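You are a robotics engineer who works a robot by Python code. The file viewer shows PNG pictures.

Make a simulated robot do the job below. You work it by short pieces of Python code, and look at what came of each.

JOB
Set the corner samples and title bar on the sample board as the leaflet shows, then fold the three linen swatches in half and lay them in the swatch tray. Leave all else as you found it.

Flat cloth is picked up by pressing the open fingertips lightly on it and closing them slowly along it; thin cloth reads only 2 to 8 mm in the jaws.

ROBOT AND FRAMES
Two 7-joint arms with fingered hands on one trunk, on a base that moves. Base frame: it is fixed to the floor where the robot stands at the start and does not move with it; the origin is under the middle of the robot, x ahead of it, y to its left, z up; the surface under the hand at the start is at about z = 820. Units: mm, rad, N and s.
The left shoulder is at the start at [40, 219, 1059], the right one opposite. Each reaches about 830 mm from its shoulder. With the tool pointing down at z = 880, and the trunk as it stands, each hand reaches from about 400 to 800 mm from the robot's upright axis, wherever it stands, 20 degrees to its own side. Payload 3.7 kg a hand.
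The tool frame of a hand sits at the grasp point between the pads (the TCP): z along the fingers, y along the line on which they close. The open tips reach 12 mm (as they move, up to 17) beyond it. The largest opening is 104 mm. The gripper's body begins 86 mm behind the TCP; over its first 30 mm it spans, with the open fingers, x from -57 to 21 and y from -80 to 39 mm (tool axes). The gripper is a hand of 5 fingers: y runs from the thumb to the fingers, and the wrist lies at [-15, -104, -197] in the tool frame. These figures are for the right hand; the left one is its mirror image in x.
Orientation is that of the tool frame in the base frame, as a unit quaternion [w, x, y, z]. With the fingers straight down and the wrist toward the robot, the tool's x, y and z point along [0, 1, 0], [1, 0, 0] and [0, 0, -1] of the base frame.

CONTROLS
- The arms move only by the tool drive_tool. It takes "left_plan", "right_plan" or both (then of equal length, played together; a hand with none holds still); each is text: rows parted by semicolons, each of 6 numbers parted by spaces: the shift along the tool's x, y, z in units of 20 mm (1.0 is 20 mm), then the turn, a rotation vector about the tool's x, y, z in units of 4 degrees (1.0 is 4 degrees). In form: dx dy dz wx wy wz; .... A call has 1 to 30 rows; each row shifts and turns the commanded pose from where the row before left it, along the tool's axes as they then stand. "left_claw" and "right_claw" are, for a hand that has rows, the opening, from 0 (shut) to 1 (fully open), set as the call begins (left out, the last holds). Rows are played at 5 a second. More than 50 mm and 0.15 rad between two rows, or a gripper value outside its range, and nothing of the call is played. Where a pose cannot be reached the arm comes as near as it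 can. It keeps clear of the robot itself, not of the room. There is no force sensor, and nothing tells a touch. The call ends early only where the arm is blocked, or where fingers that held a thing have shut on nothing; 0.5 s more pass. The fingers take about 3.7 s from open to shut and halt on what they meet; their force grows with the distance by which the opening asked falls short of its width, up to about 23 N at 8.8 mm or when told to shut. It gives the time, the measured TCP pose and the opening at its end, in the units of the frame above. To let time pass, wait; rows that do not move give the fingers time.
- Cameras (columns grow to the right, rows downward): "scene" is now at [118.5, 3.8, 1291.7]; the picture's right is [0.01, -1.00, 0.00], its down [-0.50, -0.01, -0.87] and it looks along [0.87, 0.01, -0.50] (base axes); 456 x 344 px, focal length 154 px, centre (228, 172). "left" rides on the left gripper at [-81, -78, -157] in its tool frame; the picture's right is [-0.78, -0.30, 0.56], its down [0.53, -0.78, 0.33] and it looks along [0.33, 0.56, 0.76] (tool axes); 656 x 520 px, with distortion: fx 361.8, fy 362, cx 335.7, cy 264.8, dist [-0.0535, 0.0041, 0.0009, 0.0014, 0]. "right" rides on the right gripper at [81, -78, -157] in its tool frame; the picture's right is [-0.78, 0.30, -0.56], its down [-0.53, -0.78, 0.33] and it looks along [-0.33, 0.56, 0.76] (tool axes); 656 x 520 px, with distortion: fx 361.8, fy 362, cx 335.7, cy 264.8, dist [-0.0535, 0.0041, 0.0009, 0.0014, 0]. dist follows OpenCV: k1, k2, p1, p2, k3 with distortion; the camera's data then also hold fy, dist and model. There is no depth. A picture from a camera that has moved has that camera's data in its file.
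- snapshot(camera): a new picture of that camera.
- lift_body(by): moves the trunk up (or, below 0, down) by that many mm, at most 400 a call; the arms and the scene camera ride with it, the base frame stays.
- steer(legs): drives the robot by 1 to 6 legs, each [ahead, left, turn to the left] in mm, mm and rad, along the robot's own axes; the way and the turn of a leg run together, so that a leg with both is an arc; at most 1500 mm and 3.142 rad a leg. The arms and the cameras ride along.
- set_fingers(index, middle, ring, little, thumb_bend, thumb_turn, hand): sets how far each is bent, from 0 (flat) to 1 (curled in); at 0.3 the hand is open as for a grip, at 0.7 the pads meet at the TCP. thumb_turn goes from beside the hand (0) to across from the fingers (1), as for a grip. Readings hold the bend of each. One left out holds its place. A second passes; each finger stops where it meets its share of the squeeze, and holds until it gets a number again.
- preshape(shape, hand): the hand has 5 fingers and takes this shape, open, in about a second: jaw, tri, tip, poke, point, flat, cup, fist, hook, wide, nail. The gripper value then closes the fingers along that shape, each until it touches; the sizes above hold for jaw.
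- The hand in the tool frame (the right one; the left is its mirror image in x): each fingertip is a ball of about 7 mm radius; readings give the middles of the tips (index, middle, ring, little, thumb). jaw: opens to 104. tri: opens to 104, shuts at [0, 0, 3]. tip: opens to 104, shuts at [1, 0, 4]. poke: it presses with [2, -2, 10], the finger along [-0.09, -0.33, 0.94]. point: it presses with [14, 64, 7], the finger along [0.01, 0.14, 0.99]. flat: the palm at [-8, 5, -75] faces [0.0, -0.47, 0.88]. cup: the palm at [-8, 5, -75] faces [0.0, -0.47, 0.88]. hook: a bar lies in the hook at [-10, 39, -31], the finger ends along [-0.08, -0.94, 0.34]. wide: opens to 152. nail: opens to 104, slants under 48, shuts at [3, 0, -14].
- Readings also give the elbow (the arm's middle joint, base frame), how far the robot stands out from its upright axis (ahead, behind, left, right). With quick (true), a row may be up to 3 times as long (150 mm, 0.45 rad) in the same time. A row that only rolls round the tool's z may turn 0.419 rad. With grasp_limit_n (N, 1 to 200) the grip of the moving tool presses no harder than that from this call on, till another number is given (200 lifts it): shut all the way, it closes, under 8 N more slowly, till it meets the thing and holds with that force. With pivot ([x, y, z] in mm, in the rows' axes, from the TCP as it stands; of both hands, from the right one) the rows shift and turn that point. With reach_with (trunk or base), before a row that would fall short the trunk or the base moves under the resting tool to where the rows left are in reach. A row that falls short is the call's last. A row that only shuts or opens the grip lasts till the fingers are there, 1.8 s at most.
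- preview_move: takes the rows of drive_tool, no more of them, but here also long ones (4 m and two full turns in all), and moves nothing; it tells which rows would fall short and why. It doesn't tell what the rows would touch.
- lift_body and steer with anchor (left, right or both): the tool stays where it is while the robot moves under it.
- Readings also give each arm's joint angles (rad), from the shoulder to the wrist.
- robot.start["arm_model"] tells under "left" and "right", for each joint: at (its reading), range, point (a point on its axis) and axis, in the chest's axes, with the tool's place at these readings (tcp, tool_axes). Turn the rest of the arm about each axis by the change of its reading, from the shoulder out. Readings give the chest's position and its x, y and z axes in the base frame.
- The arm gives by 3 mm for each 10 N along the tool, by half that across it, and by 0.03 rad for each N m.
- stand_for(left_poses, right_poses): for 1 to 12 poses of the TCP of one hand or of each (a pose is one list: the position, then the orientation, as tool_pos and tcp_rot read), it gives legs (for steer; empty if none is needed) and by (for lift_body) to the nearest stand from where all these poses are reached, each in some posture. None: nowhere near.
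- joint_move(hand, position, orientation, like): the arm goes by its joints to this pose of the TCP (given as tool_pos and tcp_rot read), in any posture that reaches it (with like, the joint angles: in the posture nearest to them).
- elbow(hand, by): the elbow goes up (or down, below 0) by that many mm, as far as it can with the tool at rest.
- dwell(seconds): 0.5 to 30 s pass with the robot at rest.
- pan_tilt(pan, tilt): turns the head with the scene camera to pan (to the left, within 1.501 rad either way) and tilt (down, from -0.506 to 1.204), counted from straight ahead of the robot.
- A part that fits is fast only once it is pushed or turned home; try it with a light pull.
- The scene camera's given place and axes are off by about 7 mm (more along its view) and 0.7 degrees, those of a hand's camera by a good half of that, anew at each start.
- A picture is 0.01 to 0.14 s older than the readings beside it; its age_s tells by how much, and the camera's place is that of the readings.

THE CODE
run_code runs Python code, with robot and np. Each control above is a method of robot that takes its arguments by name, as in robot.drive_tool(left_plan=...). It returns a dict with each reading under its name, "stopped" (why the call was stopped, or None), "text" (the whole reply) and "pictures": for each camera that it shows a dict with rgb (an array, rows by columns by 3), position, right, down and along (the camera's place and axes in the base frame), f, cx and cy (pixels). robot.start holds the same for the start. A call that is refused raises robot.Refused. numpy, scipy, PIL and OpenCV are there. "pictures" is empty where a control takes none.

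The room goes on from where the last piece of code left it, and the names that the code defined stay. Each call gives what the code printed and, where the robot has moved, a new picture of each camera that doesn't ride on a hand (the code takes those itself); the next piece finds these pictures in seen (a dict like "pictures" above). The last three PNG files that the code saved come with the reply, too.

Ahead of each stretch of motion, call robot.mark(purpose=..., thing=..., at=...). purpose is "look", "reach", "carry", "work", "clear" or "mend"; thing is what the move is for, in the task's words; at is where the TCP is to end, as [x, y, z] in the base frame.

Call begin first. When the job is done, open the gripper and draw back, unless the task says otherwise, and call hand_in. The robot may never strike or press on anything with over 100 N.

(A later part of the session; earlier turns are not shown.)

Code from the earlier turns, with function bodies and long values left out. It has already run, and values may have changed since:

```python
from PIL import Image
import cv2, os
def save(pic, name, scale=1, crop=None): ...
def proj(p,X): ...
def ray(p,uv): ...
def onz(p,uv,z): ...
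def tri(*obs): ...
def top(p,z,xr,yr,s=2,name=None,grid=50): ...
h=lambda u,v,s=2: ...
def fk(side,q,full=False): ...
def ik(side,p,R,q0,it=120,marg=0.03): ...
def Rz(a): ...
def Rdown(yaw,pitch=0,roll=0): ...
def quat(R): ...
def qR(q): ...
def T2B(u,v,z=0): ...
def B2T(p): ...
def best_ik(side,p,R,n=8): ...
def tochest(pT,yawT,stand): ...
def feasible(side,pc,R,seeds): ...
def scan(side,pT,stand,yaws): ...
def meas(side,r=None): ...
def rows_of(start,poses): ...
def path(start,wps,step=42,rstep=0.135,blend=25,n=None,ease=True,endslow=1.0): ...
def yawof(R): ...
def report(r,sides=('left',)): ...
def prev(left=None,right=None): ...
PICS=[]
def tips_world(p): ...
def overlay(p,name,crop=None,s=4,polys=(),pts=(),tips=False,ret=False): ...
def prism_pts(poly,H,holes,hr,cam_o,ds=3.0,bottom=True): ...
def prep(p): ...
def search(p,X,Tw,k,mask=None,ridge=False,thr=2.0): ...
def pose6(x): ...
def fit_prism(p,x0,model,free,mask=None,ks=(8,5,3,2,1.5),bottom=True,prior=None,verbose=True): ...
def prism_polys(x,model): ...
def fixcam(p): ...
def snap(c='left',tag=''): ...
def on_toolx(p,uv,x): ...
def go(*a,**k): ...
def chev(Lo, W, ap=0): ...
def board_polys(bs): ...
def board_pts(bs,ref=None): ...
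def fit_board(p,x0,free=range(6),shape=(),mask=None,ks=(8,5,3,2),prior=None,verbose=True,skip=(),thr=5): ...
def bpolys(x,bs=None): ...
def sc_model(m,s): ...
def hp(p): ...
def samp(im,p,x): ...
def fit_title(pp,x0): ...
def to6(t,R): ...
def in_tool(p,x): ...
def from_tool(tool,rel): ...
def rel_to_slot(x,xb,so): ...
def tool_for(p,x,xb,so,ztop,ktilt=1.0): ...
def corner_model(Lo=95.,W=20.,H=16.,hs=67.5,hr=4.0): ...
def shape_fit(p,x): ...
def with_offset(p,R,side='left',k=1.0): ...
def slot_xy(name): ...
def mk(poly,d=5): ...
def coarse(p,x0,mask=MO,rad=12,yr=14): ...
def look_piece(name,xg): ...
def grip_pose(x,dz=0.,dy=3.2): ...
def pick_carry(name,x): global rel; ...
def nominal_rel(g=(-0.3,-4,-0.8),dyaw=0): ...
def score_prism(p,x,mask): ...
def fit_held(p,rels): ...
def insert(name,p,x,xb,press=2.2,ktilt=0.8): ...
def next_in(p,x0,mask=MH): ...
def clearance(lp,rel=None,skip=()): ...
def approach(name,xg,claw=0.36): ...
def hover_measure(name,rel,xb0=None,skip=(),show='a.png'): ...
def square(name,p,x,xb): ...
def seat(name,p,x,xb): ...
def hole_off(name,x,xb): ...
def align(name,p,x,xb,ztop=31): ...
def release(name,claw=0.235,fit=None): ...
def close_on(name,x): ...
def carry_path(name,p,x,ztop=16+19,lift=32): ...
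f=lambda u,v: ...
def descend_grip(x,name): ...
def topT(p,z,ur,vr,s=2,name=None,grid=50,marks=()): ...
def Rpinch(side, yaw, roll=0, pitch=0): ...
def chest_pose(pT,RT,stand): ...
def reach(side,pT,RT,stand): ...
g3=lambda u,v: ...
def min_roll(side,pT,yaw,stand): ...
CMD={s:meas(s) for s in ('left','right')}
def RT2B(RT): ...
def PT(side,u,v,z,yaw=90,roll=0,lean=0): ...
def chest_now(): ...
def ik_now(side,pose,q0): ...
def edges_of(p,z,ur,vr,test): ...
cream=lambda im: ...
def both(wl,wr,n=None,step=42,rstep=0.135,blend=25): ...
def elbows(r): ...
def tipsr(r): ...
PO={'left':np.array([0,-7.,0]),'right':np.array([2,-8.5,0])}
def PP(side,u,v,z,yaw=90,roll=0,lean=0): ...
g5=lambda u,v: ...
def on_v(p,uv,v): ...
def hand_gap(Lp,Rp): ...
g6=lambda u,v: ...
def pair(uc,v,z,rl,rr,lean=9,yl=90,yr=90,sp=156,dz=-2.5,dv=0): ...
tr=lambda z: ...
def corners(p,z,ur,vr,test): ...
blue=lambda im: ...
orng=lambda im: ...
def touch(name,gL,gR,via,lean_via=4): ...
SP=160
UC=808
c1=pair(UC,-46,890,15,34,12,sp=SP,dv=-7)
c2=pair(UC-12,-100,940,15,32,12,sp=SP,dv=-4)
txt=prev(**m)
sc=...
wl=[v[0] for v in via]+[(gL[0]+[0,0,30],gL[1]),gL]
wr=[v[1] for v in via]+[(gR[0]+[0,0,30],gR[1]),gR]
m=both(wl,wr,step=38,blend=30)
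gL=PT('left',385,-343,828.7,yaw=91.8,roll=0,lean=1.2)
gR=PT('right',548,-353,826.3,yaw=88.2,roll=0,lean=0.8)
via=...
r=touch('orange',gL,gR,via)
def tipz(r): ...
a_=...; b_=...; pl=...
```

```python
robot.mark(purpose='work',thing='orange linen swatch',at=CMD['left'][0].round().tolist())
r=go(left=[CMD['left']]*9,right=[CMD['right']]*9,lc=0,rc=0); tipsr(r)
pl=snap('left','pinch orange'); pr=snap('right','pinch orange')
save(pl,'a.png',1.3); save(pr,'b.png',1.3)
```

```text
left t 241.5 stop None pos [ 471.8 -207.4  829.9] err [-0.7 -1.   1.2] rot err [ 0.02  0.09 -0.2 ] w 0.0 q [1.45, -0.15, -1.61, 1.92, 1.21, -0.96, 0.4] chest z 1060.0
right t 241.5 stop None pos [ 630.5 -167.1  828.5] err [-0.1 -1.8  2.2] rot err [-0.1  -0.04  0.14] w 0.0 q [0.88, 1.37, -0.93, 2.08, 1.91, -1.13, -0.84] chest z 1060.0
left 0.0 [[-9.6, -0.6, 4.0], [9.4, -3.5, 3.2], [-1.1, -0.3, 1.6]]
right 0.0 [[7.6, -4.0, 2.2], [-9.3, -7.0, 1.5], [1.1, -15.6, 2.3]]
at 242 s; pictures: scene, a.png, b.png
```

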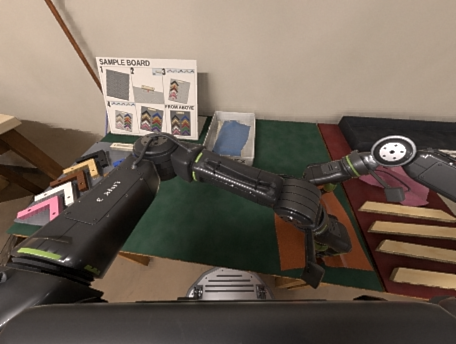

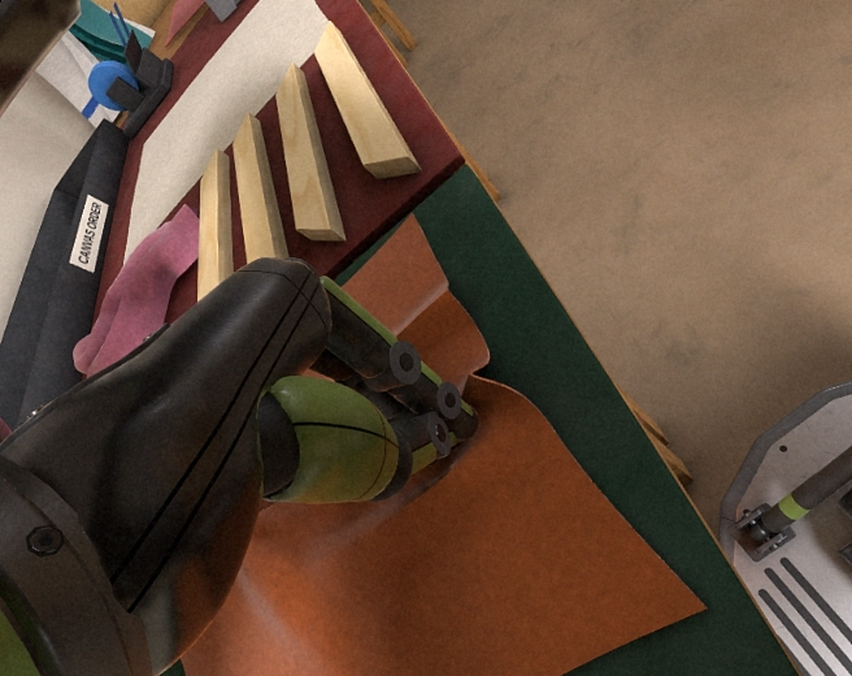

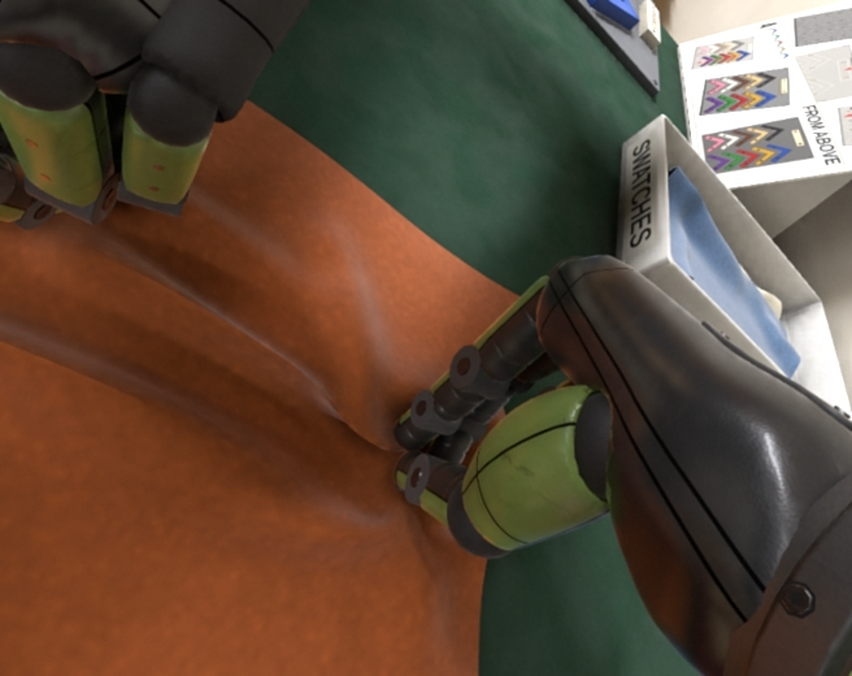

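```python
def zoomg(p,box,s=4,g=0.6):
    im=p['rgb'][box[1]:box[3],box[0]:box[2]].astype(float)/255
    return cv2.resize((im**g*255).astype(np.uint8),None,fx=s,fy=s,interpolation=cv2.INTER_CUBIC)
Image.fromarray(np.hstack([zoomg(pl,(260,230,420,410)),zoomg(pr,(240,250,400,430))])).save('a.png')
Image.fromarray(np.hstack([zoomg(PICS[96],(260,230,420,410)),zoomg(PICS[97],(240,250,400,430))])).save('b.png')
a_=topT(pl,822,(300,640),(-500,-180),2.2); b_=topT(pr,819,(300,640),(-500,-180),2.2)
Image.fromarray(np.hstack([a_,b_])).save('c.png')
print(r['left_bend'],r['right_bend'])
```

```text
[0.71, 0.72, 1.0, 1.0, 0.7, 1.0] [0.72, 0.74, 1.0, 1.0, 0.62, 1.0]
at 242 s; pictures: a.png, b.png, c.png
```

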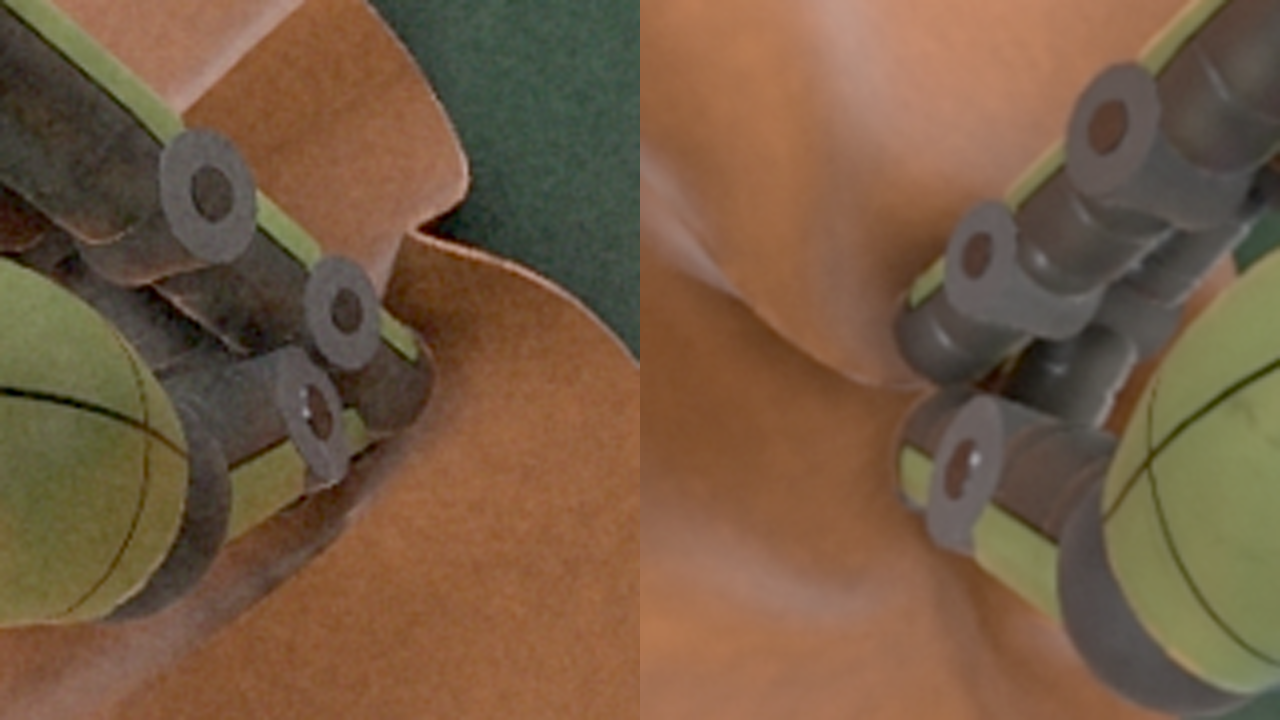

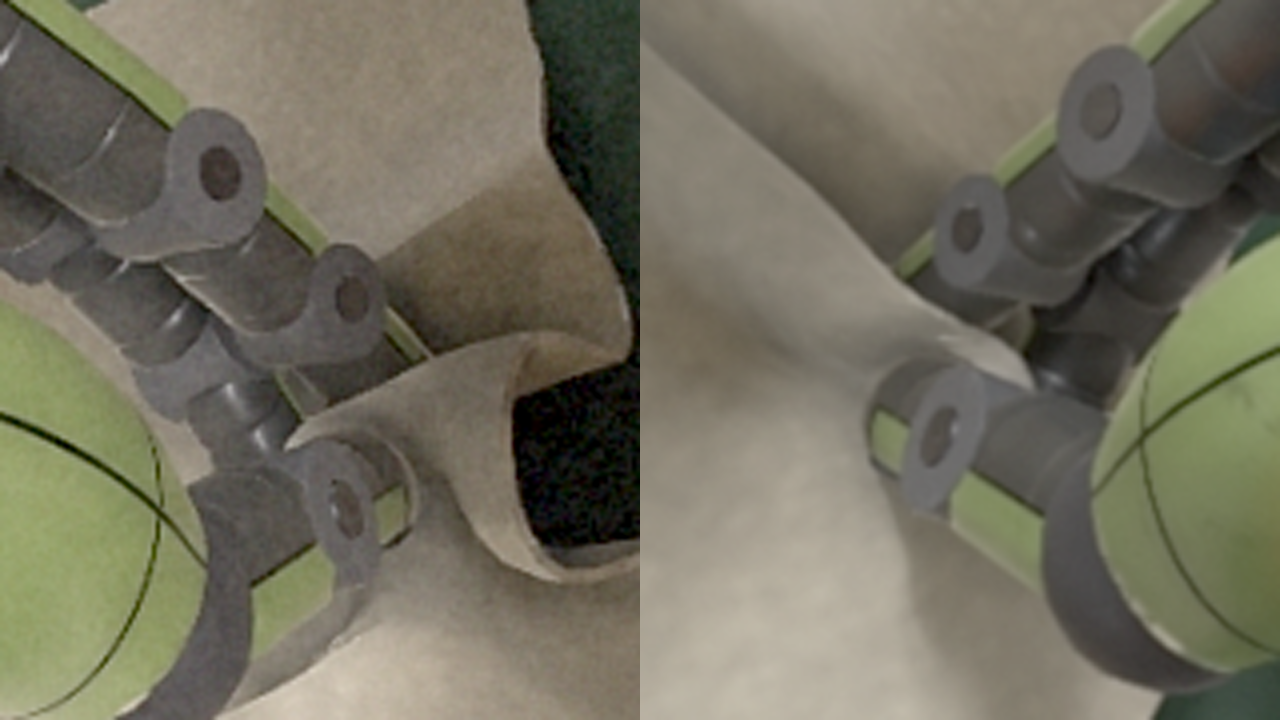

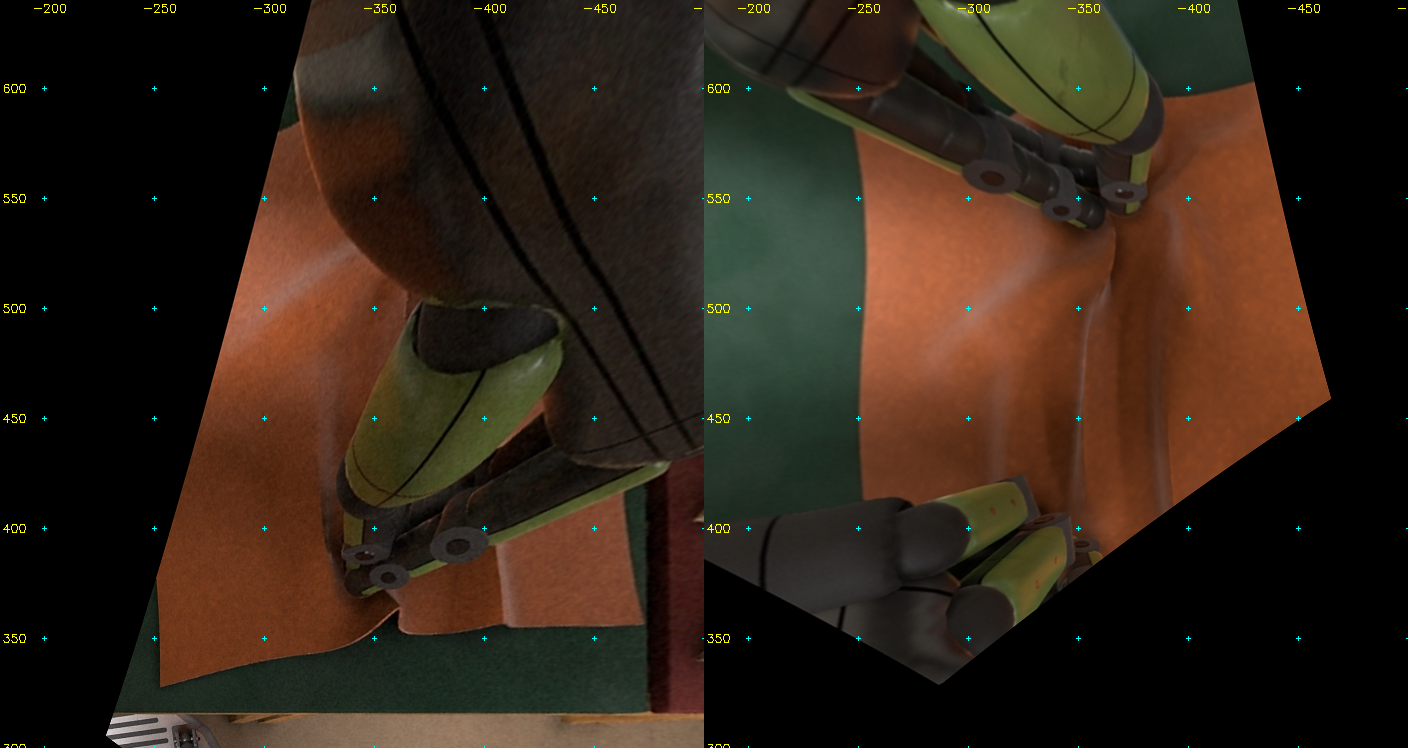

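```python
cl,cr=CMD['left'],CMD['right']
robot.mark(purpose='carry',thing='orange linen swatch',at=(cl[0]+[0,0,22]).round().tolist())
r=go(left=[(cl[0]+[0,0,d],cl[1]) for d in (5,14,22)],right=[(cr[0]+[0,0,d],cr[1]) for d in (5,14,22)]); tipsr(r)
pl=snap('left','lift orange'); pr=snap('right','lift orange')
save(pl,'a.png',1.3); save(pr,'b.png',1.3)
a_=topT(pl,822,(300,640),(-500,-180),2.2); b_=topT(pr,819,(300,640),(-500,-180),2.2)
Image.fromarray(np.hstack([a_,b_])).save('c.png')
```

```text
left t 243.5 stop None pos [ 472.5 -206.7  851. ] err [-0.  -0.3  0.3] rot err [ 0.02  0.1  -0.09] w 0.0 q [1.48, -0.15, -1.56, 1.92, 1.26, -1.0, 0.39] chest z 1059.7
right t 243.5 stop None pos [ 631.1 -165.6  847.5] err [ 0.5 -0.3 -0.8] rot err [-0.01  0.2   0.25] w 0.0 q [0.92, 1.37, -0.9, 2.09, 1.94, -1.18, -0.8] chest z 1059.7
left 0.0 [[-10.2, 3.9, 4.4], [10.0, 0.4, 2.4], [-1.0, -1.3, 0.9]]
right 0.0 [[7.6, -4.0, 2.2], [-9.3, -7.0, 1.5], [1.1, -15.6, 2.3]]
at 244 s; pictures: scene, a.png, b.png, c.png
```

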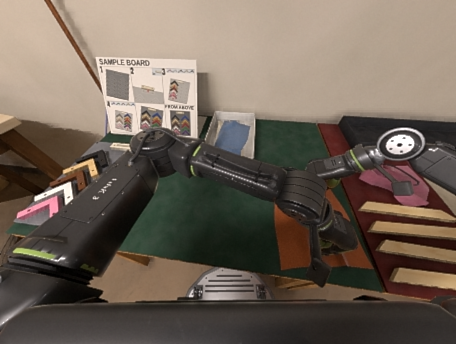

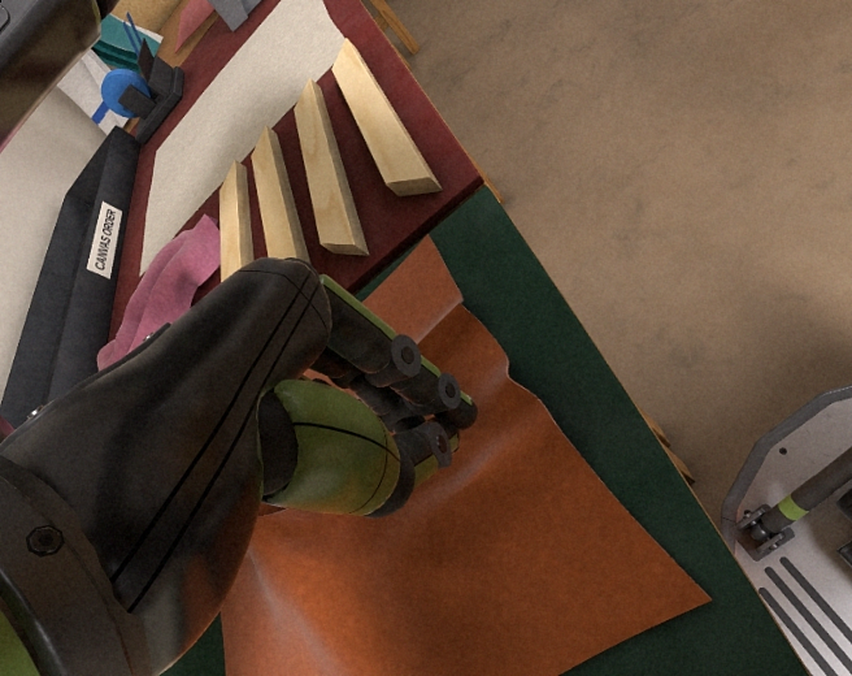

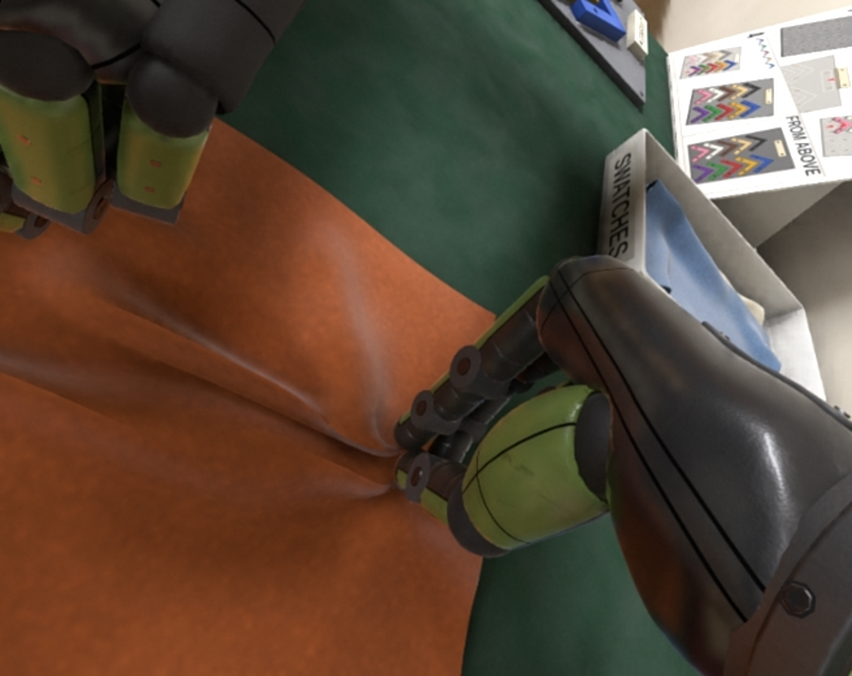

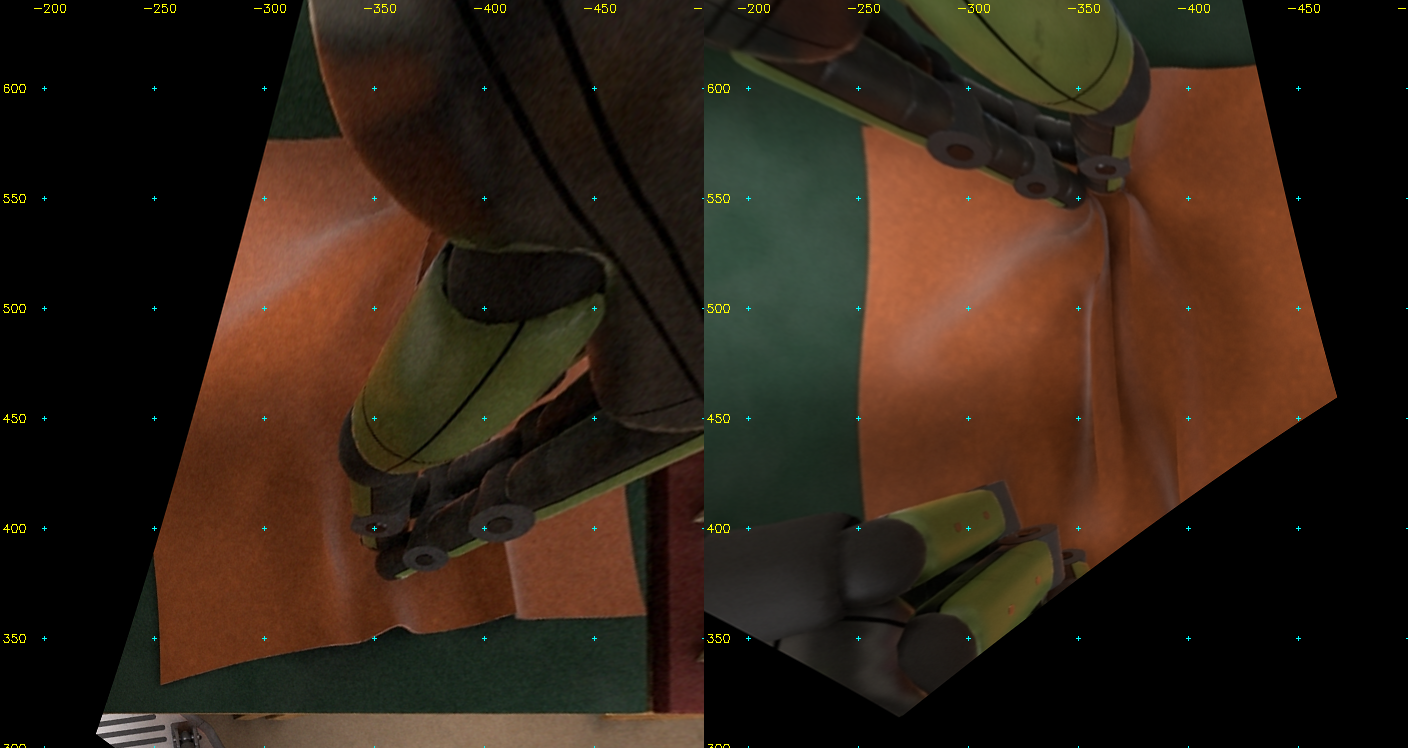

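```python
gL=PT('left',394,-367,826.8,yaw=90,roll=0,lean=0.4)
ov=(gL[0]+[0,0,27],gL[1])
ml=path(CMD['left'],[ov],n=7)+[(gL[0]+[0,0,dz],gL[1]) for dz in (24,19,12,7,3,0)]
txt=prev(left=ml); print(txt.split('\n')[0], min(hand_gap(a,CMD['right']) for a in ml))
if 'every row' in txt:
    robot.mark(purpose='mend',thing='orange linen swatch',at=gL[0].round().tolist())
    r=go(left=ml,lc=0.48); tipsr(r); tipz(r)
    pl=snap('left','on orange 2'); topT(pl,822,(300,640),(-500,-180),2.4,'a.png'); save(pl,'b.png',1.3)
else: print(txt)
```

```text
every row is in reach 34
left t 246.6 stop None pos [ 488.2 -226.7  830.5] err [-0.3 -0.3  3.7] rot err [-0.04 -0.17  0.09] w 50.6 q [1.45, -0.22, -1.6, 1.82, 1.21, -0.98, 0.4] chest z 1059.8
left 50.6 [[-8.1, 32.2, 4.4], [7.3, 31.9, 4.2], [0.0, -34.1, 3.0]]
right 0.0 [[7.6, -4.0, 2.2], [-9.3, -7.0, 1.5], [1.1, -15.6, 2.3]]
left [[385.6, -399.4, 826.4], [401.0, -399.1, 826.6], [393.6, -333.1, 827.2]]
right [[540.6, -356.9, 845.5], [557.4, -360.4, 846.1], [546.8, -368.7, 845.2]]
at 247 s; pictures: scene, a.png, b.png
```

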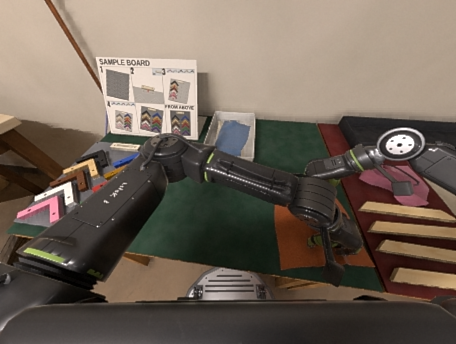

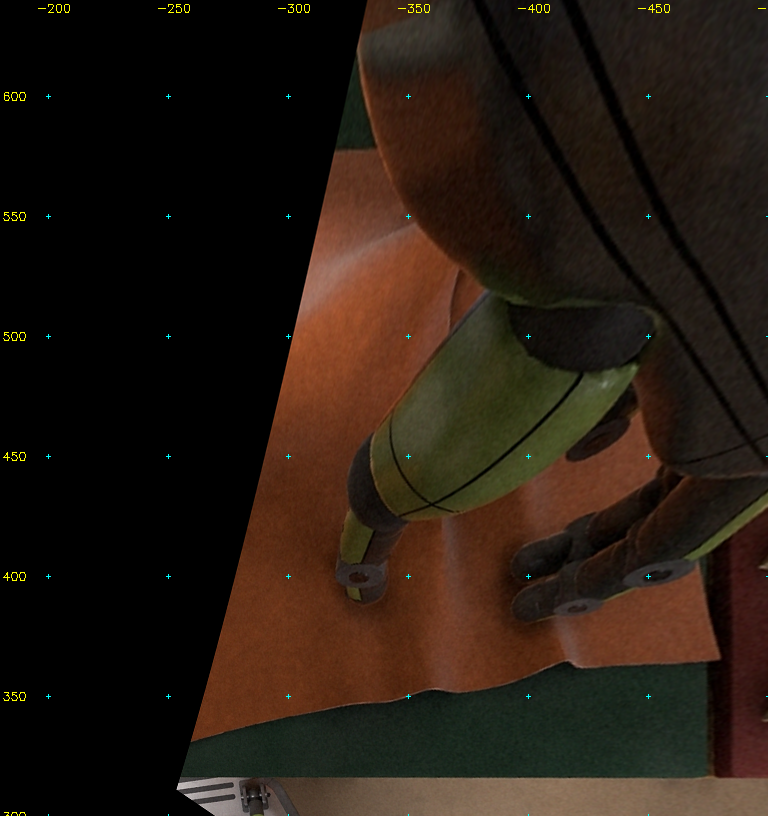

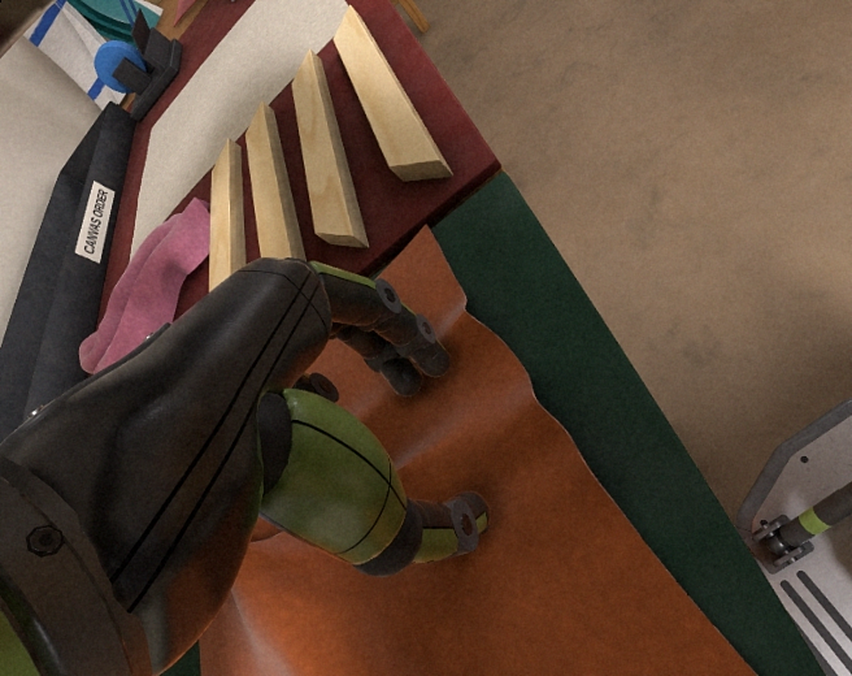

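```python
robot.mark(purpose='work',thing='orange linen swatch',at=gL[0].round().tolist())
r=go(left=[CMD['left']]*9,lc=0); tipsr(r)
pl=snap('left','pinch orange 2'); pr=snap('right','pinch orange 2')
save(pl,'a.png',1.3); Image.fromarray(zoomg(pl,(260,230,420,410))).save('b.png')
a_=topT(pl,822,(300,640),(-500,-180),2.2); b_=topT(pr,819,(300,640),(-500,-180),2.2)
Image.fromarray(np.hstack([a_,b_])).save('c.png')
```

```text
left t 250.8 stop None pos [ 489.6 -227.5  830.3] err [ 1.1 -1.1  3.5] rot err [-0.04 -0.17  0.09] w 0.0 q [1.45, -0.22, -1.6, 1.81, 1.21, -0.98, 0.4] chest z 1059.8
left 0.0 [[-7.8, -0.5, 2.9], [10.3, -3.5, 3.0], [-3.7, -14.0, 1.1]]
right 0.0 [[7.0, -2.8, 2.5], [-9.3, -7.0, 1.5], [1.1, -15.6, 2.3]]
at 251 s; pictures: scene, a.png, b.png, c.png
```

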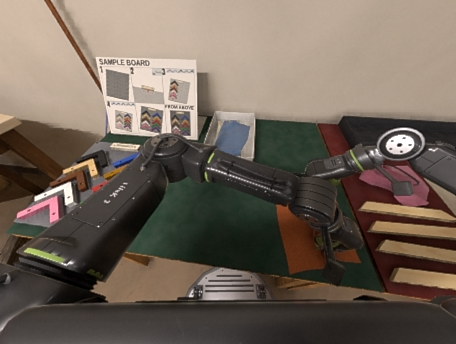

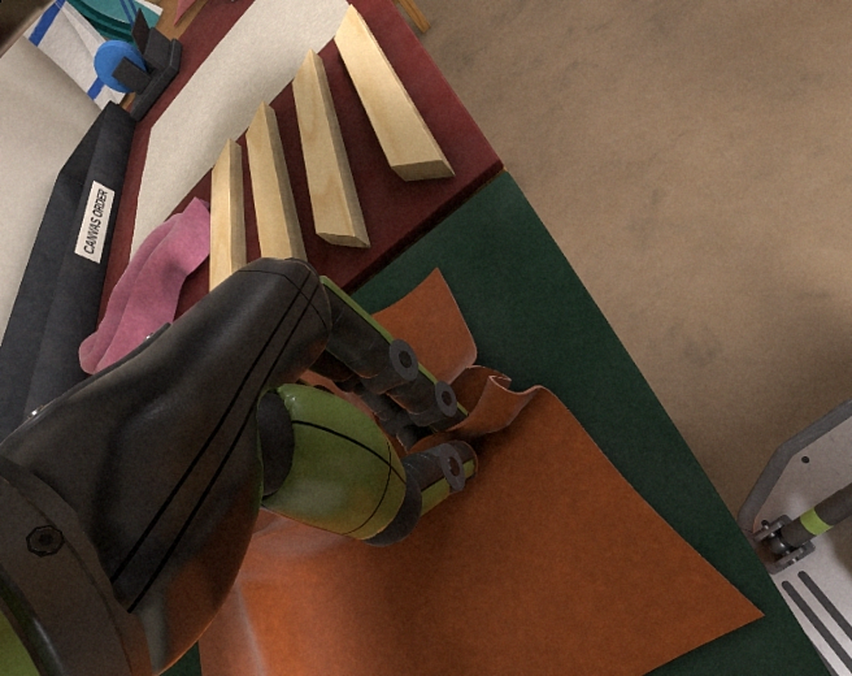

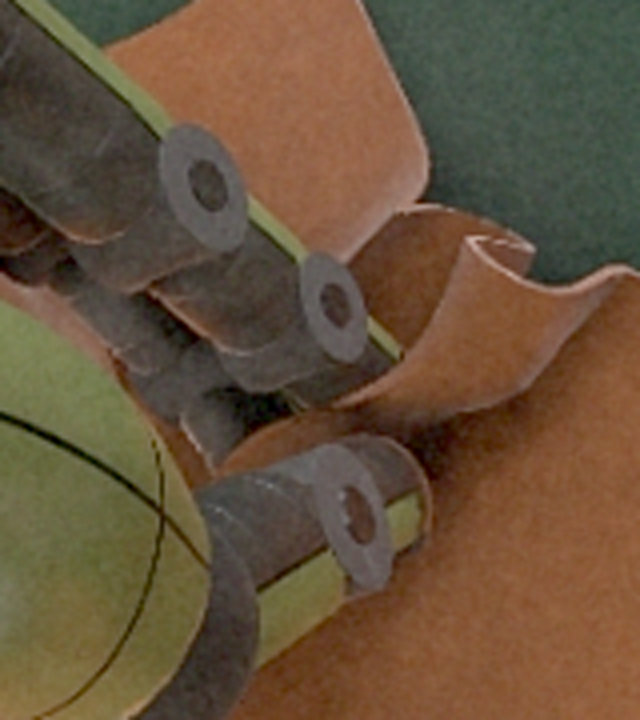

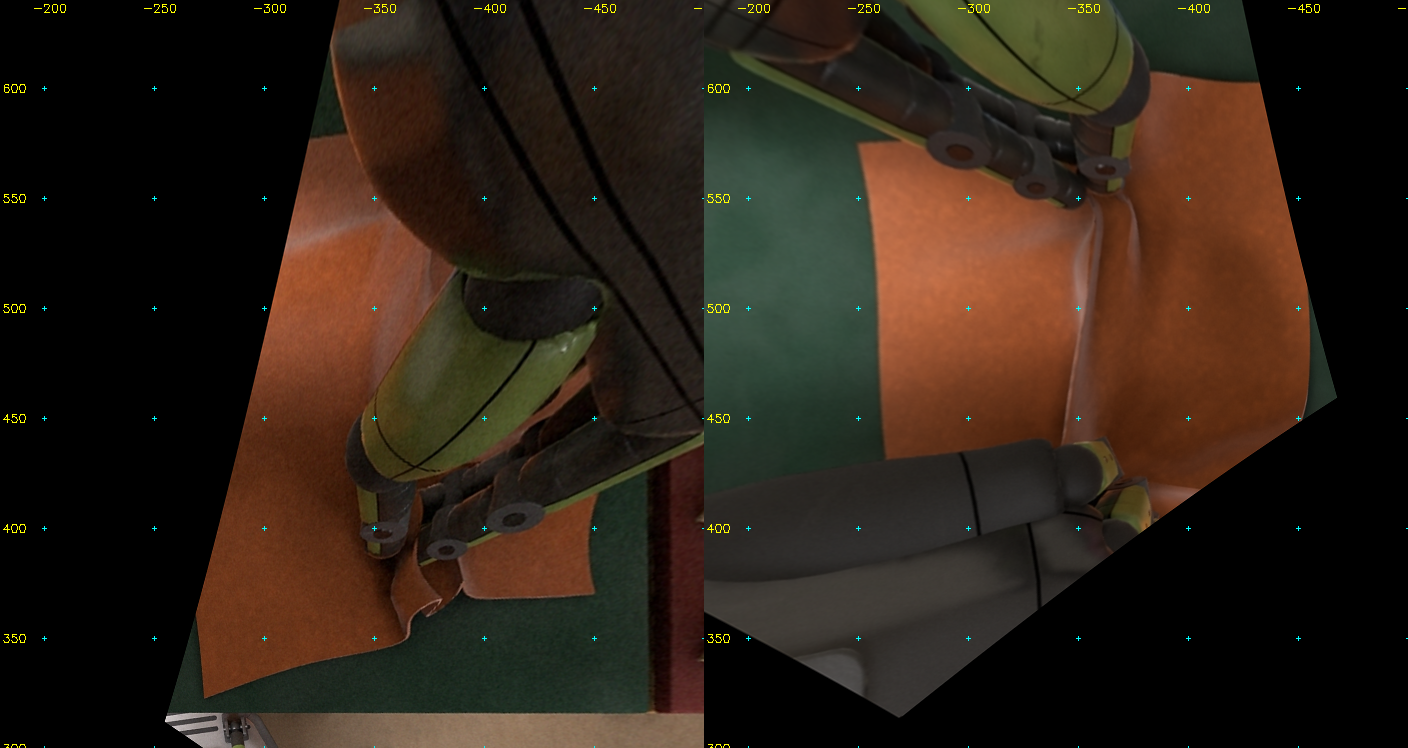

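```python
UC=806; SP=158
e_=pair(UC,-215,953,15,30,12,sp=SP); mid=pair(735,-290,962,10,22,9,sp=SP)
wl=[PP('left',394,-358,875,90,0,2),PP('left',412,-347,960,90,1,4),mid[0],e_[0]]
wr=[PP('right',550,-361,876,88.5,2,2),PP('right',570,-349,957.5,90,6,4),mid[1],e_[1]]
m=both(wl,wr,step=26,blend=40)
# keep the two pinches the same distance apart all the way
gaps=[hand_gap(a,b) for a,b in zip(m['left'],m['right'])]
sp_=[round(float(np.linalg.norm((a[0]+a[1]@PO['left'])-(b[0]+b[1]@PO['right'])))) for a,b in zip(m['left'],m['right'])]
txt=prev(**m); print(len(m['left']),txt.split('\n')[0],gaps,sp_)
print([round(float(a[0][2]-b[0][2])) for a,b in zip(m['left'],m['right'])])
```

```text
21 every row is in reach [50, 50, 50, 50, 48, 42, 36, 33, 32, 31, 31, 32, 33, 34, 35, 36, 38, 40, 42, 44, 45] [155, 158, 161, 162, 165, 169, 171, 172, 171, 169, 168, 167, 166, 165, 163, 162, 161, 160, 159, 158, 158]
[-21, -20, -18, -16, -11, -5, 0, 2, 2, 2, 2, 2, 2, 2, 2, 2, 2, 2, 2, 1, 1]
at 251 s; pictures: scene
```

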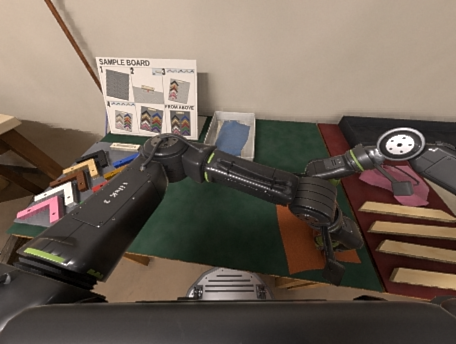

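```python
def pin(s,p): return p[0]+p[1]@PO[s]
o0=pin('right',CMD['right'])-pin('left',CMD['left']); o1=pin('right',e_[1])-pin('left',e_[0])
newR=[]
for i_,(a,b) in enumerate(zip(m['left'],m['right'])):
    t=min(1,(i_+1)/5); o_=o0*(1-t)+o1*t
    newR.append((pin('left',a)+o_-b[1]@PO['right'],b[1]))
m['right']=newR
gaps=[hand_gap(a,b) for a,b in zip(m['left'],m['right'])]
sp_=[round(float(np.linalg.norm(pin('left',a)-pin('right',b)))) for a,b in zip(m['left'],m['right'])]
txt=prev(**m); print(len(m['left']),txt.split('\n')[0],gaps,sp_,[round(float(b[0][2])) for b in newR])
if 'every row' in txt and min(gaps)>22:
    robot.mark(purpose='carry',thing='orange linen swatch',at=e_[0][0].round().tolist())
    r=go(**m); tipsr(r); elbows(r)
    pl=snap('left','hang orange'); pr=snap('right','hang orange'); sc=snap('scene','s')
    save(pl,'a.png',1.3); save(pr,'b.png',1.3); save(sc,'c.png',6,(200,80,350,200))
```

```text
21 every row is in reach [47, 45, 44, 43, 38, 37, 35, 34, 33, 33, 33, 33, 34, 35, 37, 38, 40, 42, 43, 44, 45] [154, 155, 156, 157, 158, 158, 158, 158, 158, 158, 158, 158, 158, 158, 158, 158, 158, 158, 158, 158, 158] [855, 872, 892, 912, 931, 948, 957, 959, 959, 960, 960, 960, 961, 961, 961, 961, 959, 957, 955, 954, 953]
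left t 255.5 stop None pos [761.1  15.4 955.7] err [1.5 0.5 1.3] rot err [ 0.01 -0.06 -0.07] w 0.0 q [1.59, 0.07, -1.35, 1.04, 1.94, -1.01, -0.96] chest z 1058.4
right t 255.5 stop None pos [906.5  79.4 952.1] err [ 0.3  0.6 -0.9] rot err [-0.11  0.24  0.15] w 0.0 q [1.43, 0.4, -0.87, 0.75, 1.68, -1.21, -1.48] chest z 1058.4
left 0.0 [[-7.8, -0.5, 2.9], [10.3, -3.5, 3.0], [-3.7, -14.0, 1.1]]
right 0.0 [[6.5, -3.5, 2.3], [-9.3, -7.0, 1.5], [0.8, -15.8, 2.1]]
elbows T [ 485.  120. 1070.] [ 541. -429. 1030.]
at 256 s; pictures: scene, a.png, b.png, c.png
```

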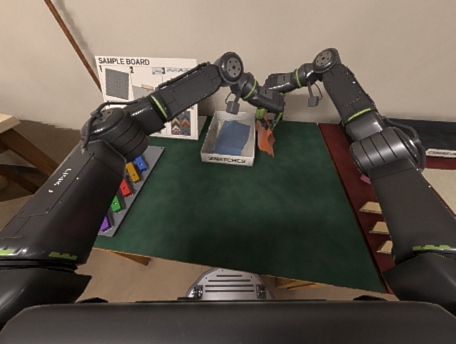

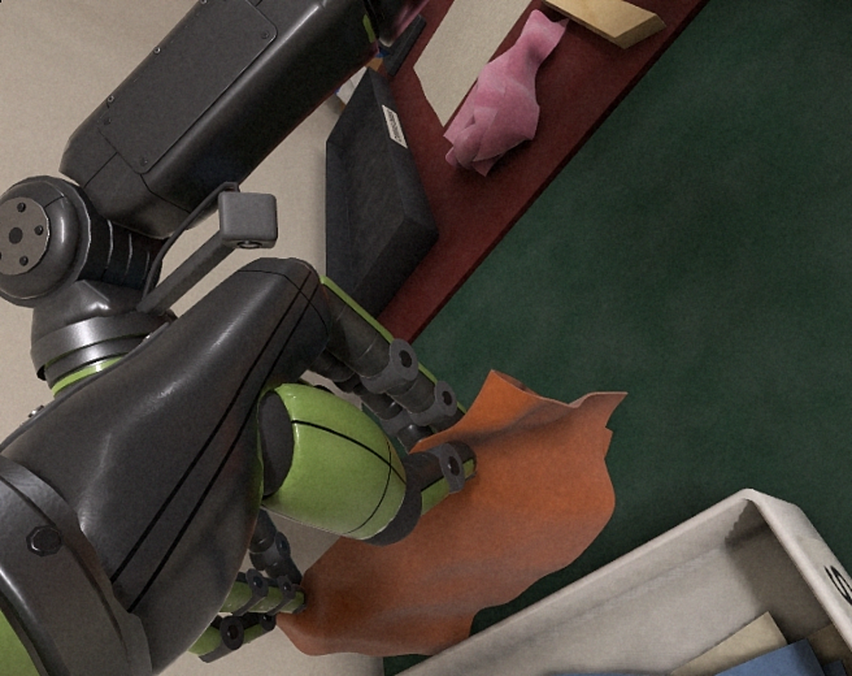

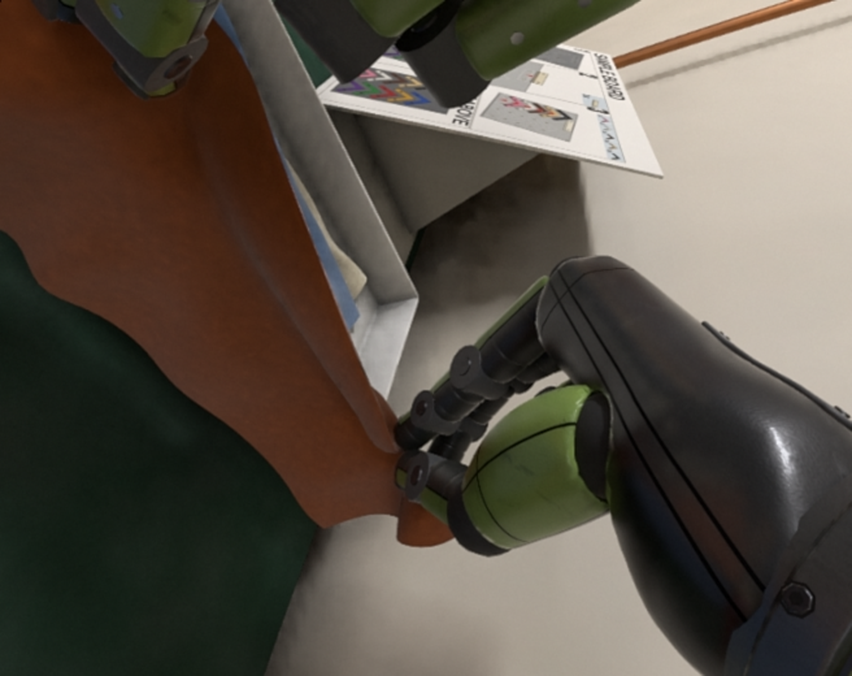

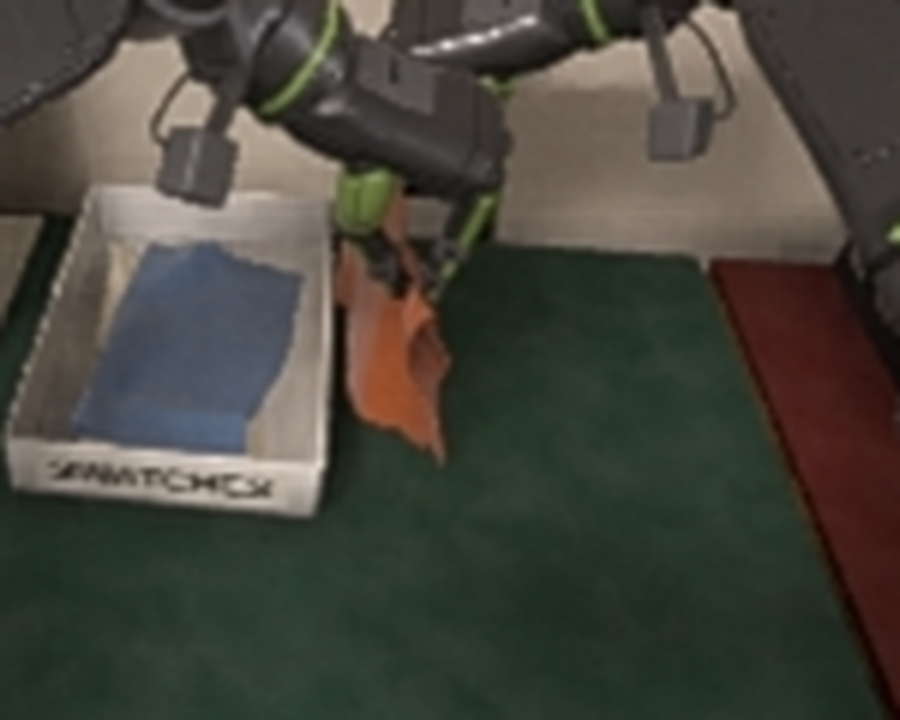

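```python
X,e=tri((pl,(627/1.3,393/1.3)),(sc,(200+442/6,80+465/6))); print('near low corner',B2T(X).round(),e)
X,e=tri((pl,(493/1.3,370/1.3)),(sc,(200+432/6,80+315/6))); print('near top',B2T(X).round(),e)
pp_=B2T(pin('right',CMD['right'])); print(pp_.round(),B2T(pin('left',CMD['left'])).round())
for v_ in range(-205,-270,-10):
    x_=on_v(pr,(322/1.3,527/1.3),v_); y_=on_v(pr,(402/1.3,545/1.3),v_); z_=on_v(pr,(180/1.3,385/1.3),v_); print(v_,x_,round(float(np.linalg.norm(x_-pp_))),y_,round(float(np.linalg.norm(y_-pp_))),z_)
Image.fromarray(zoomg(pl,(300,250,520,520),3.2,0.7)).save('a.png'); Image.fromarray(zoomg(pr,(0,0,400,450),2,0.55)).save('b.png')
```

```text
near low corner [ 690. -249.  852.] [1.0, 1.0]
near top [ 689. -219.  961.] [0.7, 0.7]
[ 885. -215.  950.] [ 727. -215.  953.]
-205 [ 972. -205.  843.] 139 [ 995. -205.  888.] 127 [ 841. -205.  849.]
-215 [ 951. -215.  860.] 112 [ 972. -215.  901.] 100 [ 832. -215.  866.]
-225 [ 931. -225.  877.] 87 [ 950. -225.  914.] 75 [ 824. -225.  883.]
-235 [ 911. -235.  895.] 64 [ 927. -235.  927.] 52 [ 816. -235.  899.]
-245 [ 890. -245.  912.] 49 [ 905. -245.  940.] 38 [ 807. -245.  916.]
-255 [ 870. -255.  929.] 48 [ 883. -255.  953.] 40 [ 799. -255.  932.]
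-265 [ 850. -265.  946.] 61 [ 860. -265.  966.] 58 [ 790. -265.  949.]
at 256 s; pictures: a.png, b.png
```

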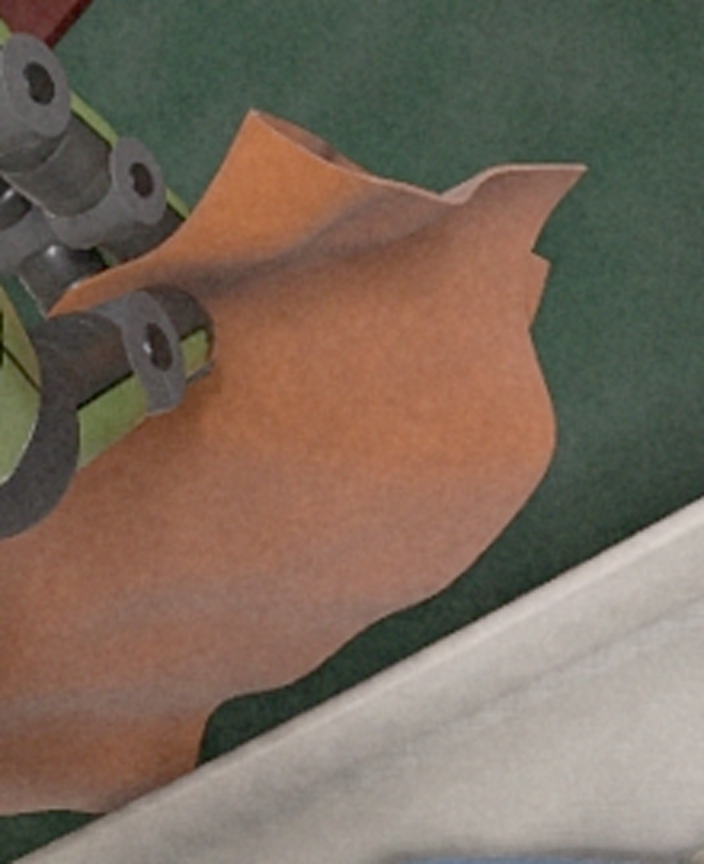

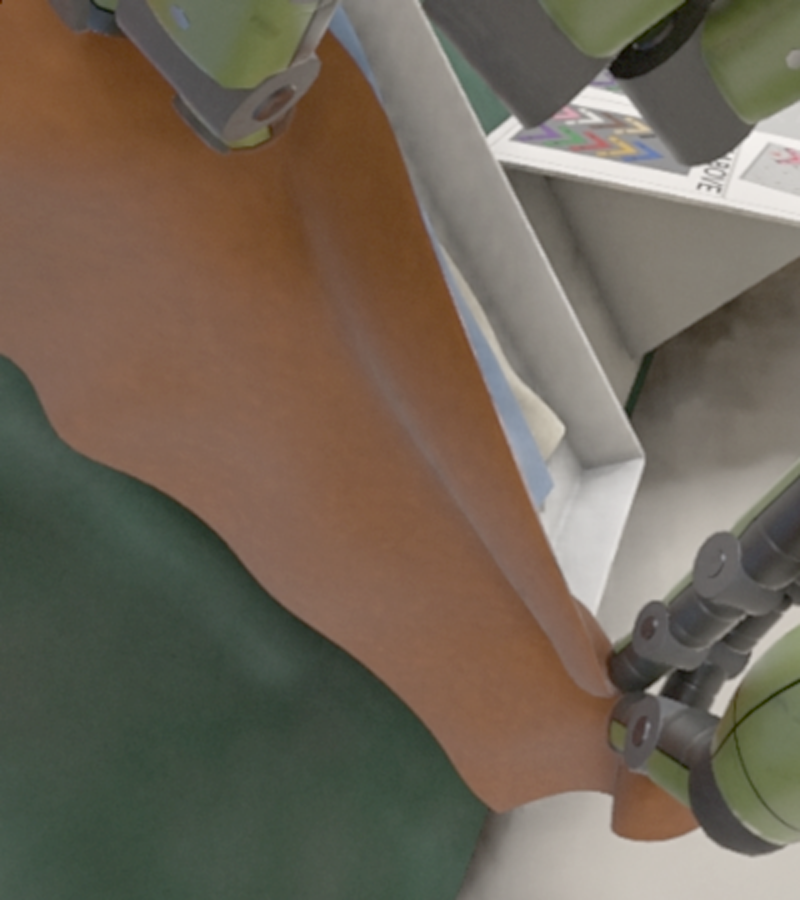

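```python
UC=801
w2=[pair(UC,-165,942,15,31,12,sp=SP,dv=-2),pair(UC,-118,906,15,32,12,sp=SP,dv=-3),pair(UC,-80,879,15,33,12,sp=SP,dv=-3),pair(UC,-42,858,15,34,12,sp=SP,dv=-2)]
m=both([a for a,b in w2],[b for a,b in w2],step=19,blend=14)
txt=prev(**m); print(len(m['left']),txt.split('\n')[0],min(hand_gap(a,b) for a,b in zip(m['left'],m['right'])),[round(float(np.linalg.norm(pin('left',a)-pin('right',b)))) for a,b in zip(m['left'],m['right'])])
if 'every row' in txt:
    robot.mark(purpose='carry',thing='orange linen swatch',at=w2[-1][0][0].round().tolist())
    r=go(**m); tipsr(r); elbows(r)
    pl=snap('left','laid orange'); pr=snap('right','laid orange'); sc=snap('scene','s')
    save(pl,'a.png',1.3); save(pr,'b.png',1.3); save(sc,'c.png',6,(170,80,320,200))
else: print(txt)
```

```text
13 every row is in reach 45 [158, 158, 158, 158, 158, 158, 158, 158, 158, 158, 158, 158, 158]
left t 259.4 stop None pos [702.6 179.6 862.1] err [1.5 1.8 2.7] rot err [-0.21 -0.32  0.05] w 0.0 q [1.37, 0.48, -1.3, 1.24, 2.01, -1.05, -1.26] chest z 1060.6
right t 259.4 stop None pos [847.4 242.  858.2] err [-0.8  2.3  0.1] rot err [-0.36  0.21  0.08] w 0.0 q [1.32, 0.05, -0.96, 0.59, 1.56, -0.86, -1.5] chest z 1060.6
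left 0.0 [[-7.8, -0.5, 2.9], [8.9, -3.1, 2.7], [-3.7, -14.0, 1.1]]
right 0.0 [[6.5, -3.5, 2.3], [-9.3, -7.0, 1.5], [0.8, -15.8, 2.1]]
elbows T [ 436.  240. 1007.] [ 539. -319.  995.]
at 259 s; pictures: scene, a.png, b.png, c.png
```

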